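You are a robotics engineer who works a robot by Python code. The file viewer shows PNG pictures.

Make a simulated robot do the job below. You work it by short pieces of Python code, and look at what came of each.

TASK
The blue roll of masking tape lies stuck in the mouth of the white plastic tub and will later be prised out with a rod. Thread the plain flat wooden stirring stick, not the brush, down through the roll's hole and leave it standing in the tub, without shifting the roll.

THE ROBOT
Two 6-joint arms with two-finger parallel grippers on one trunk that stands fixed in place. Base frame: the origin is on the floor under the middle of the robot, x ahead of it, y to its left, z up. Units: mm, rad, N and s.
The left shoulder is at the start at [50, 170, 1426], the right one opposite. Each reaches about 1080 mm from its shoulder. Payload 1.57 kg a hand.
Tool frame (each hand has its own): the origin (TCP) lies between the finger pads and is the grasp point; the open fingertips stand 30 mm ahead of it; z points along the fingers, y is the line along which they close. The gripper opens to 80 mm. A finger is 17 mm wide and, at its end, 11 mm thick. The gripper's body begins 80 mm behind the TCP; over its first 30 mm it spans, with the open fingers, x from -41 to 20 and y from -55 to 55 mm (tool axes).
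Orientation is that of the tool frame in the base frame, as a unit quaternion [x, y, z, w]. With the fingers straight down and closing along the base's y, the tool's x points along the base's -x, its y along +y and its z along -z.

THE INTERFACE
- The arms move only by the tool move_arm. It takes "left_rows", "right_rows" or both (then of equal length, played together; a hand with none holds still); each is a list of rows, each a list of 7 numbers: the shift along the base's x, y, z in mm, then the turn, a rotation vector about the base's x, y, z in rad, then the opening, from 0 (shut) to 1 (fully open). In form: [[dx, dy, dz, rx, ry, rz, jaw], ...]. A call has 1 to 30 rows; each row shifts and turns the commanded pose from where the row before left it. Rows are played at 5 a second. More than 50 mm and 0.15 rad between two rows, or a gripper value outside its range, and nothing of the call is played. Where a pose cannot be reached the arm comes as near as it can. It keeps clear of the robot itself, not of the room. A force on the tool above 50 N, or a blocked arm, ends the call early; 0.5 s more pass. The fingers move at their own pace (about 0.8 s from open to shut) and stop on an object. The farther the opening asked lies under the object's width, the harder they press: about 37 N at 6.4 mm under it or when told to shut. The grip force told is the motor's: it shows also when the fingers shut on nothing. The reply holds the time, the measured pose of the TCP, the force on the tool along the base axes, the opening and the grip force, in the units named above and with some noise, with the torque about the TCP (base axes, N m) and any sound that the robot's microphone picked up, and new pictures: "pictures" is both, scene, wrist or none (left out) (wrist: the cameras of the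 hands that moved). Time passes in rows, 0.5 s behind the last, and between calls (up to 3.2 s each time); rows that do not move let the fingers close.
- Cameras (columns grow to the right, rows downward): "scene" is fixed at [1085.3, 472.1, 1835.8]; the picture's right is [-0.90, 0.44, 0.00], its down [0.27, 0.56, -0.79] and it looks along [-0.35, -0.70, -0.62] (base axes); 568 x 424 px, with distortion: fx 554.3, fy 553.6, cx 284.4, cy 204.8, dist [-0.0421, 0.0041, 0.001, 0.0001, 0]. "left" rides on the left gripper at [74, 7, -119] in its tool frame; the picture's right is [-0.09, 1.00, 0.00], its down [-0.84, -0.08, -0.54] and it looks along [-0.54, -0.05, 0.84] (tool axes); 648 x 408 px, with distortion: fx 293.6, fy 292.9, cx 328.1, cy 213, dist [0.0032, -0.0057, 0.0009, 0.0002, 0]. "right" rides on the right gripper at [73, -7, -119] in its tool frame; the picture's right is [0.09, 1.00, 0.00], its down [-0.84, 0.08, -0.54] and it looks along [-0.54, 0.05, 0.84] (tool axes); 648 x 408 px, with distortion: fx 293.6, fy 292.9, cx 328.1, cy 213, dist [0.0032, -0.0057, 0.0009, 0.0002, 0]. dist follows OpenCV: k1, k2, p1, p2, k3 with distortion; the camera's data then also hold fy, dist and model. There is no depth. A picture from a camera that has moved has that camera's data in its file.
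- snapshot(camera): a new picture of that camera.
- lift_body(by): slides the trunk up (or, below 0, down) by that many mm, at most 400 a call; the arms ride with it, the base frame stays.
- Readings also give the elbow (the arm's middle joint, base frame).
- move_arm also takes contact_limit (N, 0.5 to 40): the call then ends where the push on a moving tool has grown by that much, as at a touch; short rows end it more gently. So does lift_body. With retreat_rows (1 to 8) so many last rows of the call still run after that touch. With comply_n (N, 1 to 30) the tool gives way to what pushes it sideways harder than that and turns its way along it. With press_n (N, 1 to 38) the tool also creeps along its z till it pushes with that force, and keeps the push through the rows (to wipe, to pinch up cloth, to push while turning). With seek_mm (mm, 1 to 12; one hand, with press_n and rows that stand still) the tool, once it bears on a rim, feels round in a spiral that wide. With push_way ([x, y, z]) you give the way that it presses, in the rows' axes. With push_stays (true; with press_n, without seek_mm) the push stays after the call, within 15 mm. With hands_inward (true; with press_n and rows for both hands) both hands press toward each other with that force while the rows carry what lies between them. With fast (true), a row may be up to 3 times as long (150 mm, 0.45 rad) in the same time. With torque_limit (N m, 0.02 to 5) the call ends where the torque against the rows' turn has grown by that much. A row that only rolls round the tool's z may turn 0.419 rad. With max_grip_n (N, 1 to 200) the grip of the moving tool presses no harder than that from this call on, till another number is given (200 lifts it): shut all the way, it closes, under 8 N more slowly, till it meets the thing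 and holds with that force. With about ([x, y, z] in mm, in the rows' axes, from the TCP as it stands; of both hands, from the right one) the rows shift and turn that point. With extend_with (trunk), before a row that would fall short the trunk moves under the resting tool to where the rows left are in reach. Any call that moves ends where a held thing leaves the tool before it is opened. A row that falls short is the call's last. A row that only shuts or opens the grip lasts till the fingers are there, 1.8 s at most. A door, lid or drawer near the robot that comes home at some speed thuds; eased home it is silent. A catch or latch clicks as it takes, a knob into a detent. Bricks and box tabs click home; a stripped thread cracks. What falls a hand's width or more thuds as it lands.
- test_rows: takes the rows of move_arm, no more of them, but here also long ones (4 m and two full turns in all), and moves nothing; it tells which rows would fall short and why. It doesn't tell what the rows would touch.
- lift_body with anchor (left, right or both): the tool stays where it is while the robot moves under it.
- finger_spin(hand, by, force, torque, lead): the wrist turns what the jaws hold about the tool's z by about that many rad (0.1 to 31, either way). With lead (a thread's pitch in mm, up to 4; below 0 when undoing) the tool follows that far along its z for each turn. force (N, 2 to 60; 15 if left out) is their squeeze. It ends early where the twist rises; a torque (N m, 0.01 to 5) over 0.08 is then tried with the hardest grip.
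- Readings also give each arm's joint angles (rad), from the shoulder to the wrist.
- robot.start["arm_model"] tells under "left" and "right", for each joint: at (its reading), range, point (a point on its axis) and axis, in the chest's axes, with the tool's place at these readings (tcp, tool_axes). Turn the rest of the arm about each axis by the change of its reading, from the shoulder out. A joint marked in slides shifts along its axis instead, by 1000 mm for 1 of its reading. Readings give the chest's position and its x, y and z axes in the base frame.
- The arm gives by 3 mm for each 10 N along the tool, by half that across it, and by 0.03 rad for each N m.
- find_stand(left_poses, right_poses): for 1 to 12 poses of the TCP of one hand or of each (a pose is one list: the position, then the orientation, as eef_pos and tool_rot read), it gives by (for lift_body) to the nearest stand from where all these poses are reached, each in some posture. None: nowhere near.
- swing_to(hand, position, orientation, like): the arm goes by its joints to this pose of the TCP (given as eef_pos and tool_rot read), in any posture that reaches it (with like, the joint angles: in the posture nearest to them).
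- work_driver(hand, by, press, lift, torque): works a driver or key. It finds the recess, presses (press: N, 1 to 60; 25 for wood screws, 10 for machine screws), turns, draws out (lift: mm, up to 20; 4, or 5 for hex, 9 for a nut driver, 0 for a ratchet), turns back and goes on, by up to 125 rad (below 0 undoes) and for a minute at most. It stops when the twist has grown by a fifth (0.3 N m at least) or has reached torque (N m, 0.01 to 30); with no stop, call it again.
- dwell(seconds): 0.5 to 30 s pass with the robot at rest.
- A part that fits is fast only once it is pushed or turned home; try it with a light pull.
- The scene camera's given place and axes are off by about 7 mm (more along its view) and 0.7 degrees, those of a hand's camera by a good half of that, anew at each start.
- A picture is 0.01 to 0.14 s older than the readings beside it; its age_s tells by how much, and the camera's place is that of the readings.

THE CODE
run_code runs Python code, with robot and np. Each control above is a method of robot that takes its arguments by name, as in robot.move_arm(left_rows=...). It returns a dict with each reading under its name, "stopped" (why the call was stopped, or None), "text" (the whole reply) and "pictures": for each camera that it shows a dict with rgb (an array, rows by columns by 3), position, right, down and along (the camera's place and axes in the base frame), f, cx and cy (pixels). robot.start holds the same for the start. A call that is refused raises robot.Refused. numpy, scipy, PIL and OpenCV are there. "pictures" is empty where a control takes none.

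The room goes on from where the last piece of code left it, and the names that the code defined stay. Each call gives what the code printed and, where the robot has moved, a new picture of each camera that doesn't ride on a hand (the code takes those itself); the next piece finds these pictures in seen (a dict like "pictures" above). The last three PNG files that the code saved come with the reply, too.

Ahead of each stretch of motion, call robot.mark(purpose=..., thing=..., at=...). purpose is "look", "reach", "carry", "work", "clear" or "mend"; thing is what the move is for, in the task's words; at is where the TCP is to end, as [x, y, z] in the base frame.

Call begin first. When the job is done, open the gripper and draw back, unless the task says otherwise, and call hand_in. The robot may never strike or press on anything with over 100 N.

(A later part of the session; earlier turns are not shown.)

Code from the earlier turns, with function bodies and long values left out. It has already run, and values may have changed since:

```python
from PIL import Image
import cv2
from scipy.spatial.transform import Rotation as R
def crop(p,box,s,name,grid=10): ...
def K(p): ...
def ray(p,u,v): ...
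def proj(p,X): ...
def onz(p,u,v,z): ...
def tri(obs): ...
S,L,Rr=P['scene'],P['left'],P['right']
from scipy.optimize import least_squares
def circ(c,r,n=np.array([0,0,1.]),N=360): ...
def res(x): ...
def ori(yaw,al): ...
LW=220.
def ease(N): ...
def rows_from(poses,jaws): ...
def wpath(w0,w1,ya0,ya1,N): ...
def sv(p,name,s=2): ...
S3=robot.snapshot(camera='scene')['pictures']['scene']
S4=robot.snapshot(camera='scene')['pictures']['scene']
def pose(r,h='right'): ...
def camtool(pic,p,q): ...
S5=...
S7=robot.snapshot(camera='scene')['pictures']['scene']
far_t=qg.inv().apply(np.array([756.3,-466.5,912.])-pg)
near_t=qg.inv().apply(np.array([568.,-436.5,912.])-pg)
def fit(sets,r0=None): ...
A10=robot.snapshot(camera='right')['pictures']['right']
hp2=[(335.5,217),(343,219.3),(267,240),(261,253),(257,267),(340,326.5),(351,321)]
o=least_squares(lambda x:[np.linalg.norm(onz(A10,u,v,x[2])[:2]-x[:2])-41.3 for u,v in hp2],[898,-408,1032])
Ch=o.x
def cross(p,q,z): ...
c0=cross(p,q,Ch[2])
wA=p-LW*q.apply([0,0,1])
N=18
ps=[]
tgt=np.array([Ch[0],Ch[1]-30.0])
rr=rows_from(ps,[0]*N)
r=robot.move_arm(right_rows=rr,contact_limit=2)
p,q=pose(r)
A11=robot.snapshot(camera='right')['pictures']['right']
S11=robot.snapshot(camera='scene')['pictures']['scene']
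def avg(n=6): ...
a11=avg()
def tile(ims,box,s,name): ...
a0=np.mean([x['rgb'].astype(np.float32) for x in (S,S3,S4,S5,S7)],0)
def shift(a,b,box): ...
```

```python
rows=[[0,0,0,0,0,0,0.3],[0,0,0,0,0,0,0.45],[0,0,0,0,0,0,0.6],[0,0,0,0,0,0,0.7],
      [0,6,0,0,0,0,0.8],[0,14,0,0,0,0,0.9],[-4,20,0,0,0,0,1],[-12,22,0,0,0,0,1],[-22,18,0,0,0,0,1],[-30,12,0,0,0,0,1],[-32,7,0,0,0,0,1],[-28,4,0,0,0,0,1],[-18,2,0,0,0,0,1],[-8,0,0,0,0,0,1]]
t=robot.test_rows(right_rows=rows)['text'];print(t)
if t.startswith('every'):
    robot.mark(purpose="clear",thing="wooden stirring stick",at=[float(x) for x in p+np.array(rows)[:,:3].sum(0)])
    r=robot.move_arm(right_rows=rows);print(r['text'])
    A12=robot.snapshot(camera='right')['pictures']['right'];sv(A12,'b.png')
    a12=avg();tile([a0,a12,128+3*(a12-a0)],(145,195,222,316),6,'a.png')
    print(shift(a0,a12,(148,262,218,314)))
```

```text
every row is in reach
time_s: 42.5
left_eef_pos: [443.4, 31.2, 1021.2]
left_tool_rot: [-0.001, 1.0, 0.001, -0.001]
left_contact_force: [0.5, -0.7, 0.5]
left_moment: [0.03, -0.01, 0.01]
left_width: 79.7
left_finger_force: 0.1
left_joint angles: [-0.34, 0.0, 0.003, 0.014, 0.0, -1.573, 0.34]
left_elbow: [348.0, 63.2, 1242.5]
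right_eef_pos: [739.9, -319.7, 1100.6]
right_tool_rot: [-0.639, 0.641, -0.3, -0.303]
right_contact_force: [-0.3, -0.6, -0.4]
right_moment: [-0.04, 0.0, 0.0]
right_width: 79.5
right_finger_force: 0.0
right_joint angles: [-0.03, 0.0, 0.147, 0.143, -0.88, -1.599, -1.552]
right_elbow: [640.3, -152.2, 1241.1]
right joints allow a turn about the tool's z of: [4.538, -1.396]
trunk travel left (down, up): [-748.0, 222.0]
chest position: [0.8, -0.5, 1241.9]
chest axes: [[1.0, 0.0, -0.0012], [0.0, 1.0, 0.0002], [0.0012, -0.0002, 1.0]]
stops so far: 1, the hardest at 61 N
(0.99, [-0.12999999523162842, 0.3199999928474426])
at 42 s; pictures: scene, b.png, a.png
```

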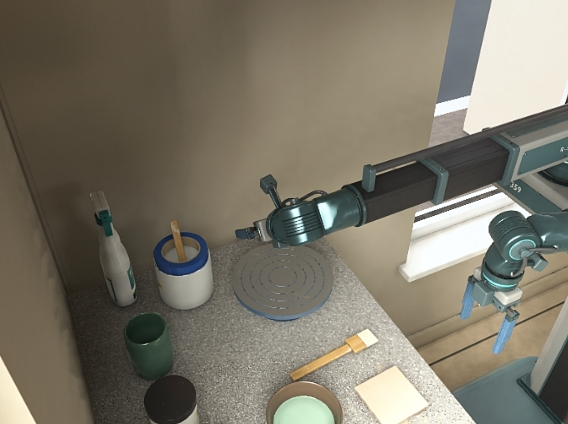

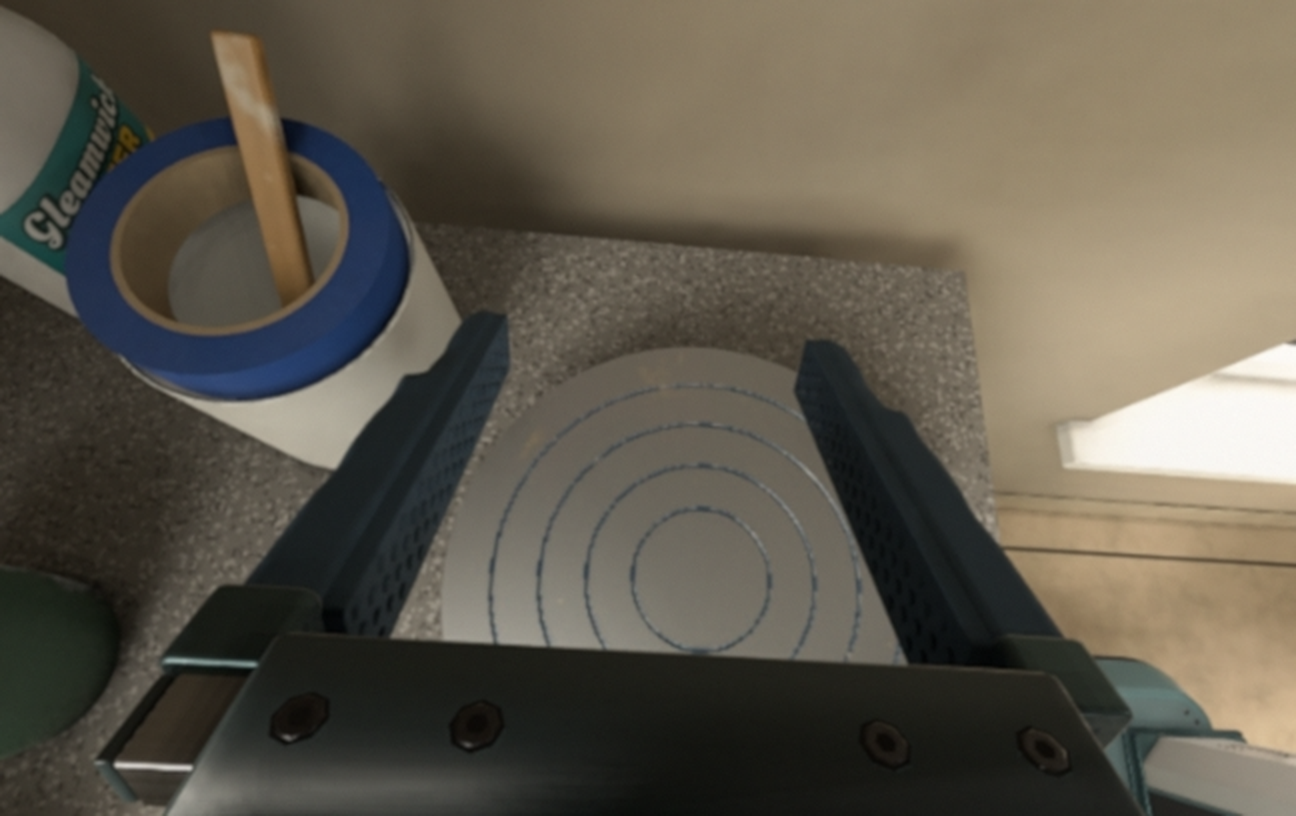

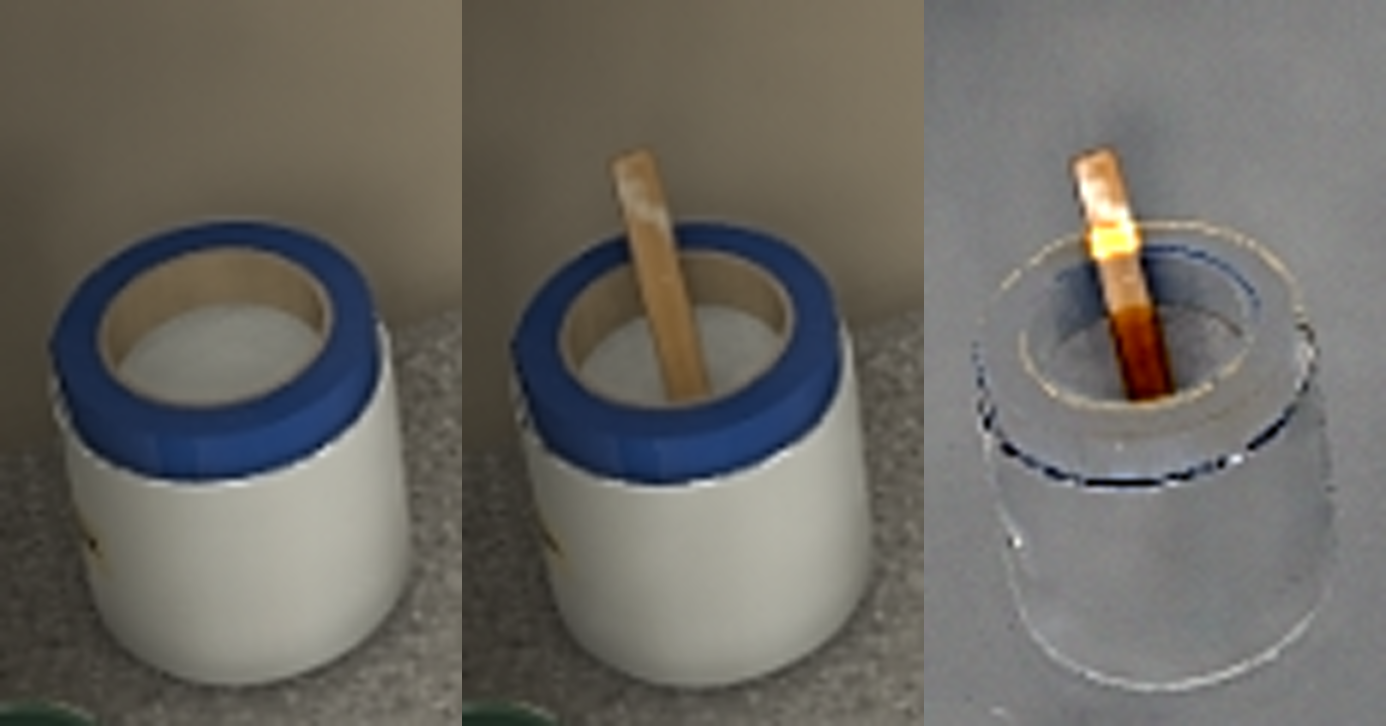

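```python
A13=robot.snapshot(camera='right')['pictures']['right'];S13=robot.snapshot(camera='scene')['pictures']['scene']
print('top',tri([(A13,117.5,16.5),(S13,173.2,220.3)]))
print('drift',shift(A12['rgb'],A13['rgb'],(95,8,145,55)))
tile([A12['rgb'],A13['rgb']],(20,0,240,240),3,'a.png')
```

```text
top (array([ 893.4, -460.8, 1067.5]), [1.1, 1.1])
drift (1.0, [-0.009999999776482582, -0.009999999776482582])
at 42 s; pictures: a.png
```

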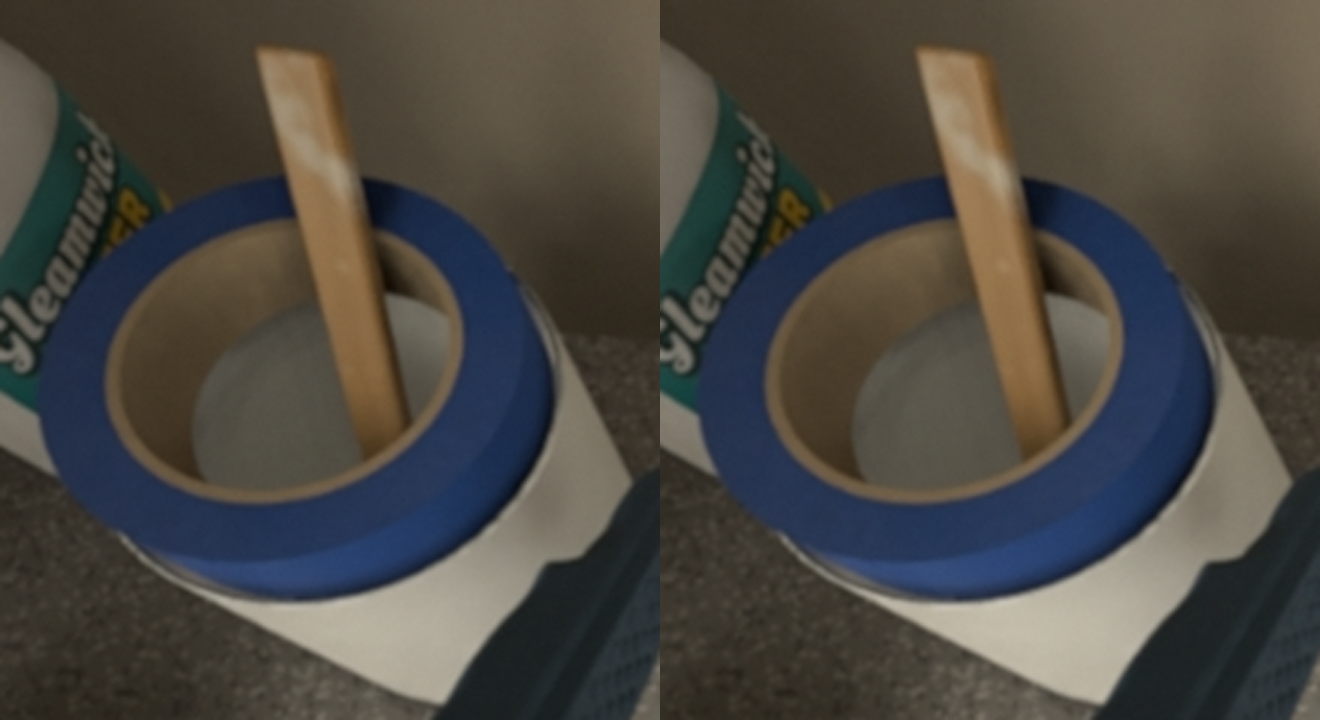

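```python
n1=np.cross(ray(A13,117.5,16.5)[1],ray(A13,148.3,146)[1]);n2=np.cross(ray(S13,173.2,220.3)[1],ray(S13,182.3,261)[1])
d=np.cross(n1,n2);d/=np.linalg.norm(d);d*=-np.sign(d[2])
top=tri([(A13,117.5,16.5),(S13,173.2,220.3)])[0]
print('lean',np.degrees(np.arccos(-d[2])),'foot',top+190*d,'at roll top',top+d*(1032-top[2])/d[2],'hole',Ch)
```

```text
lean 34.841839196711554 foot [ 904.4 -352.8  911.6] at roll top [ 895.9 -436.2 1032. ] hole [ 895.4 -402.7 1033.8]
at 42 s; pictures: none, as the robot has not moved
```

Request:
hand_in()

```text
Handed in.
```

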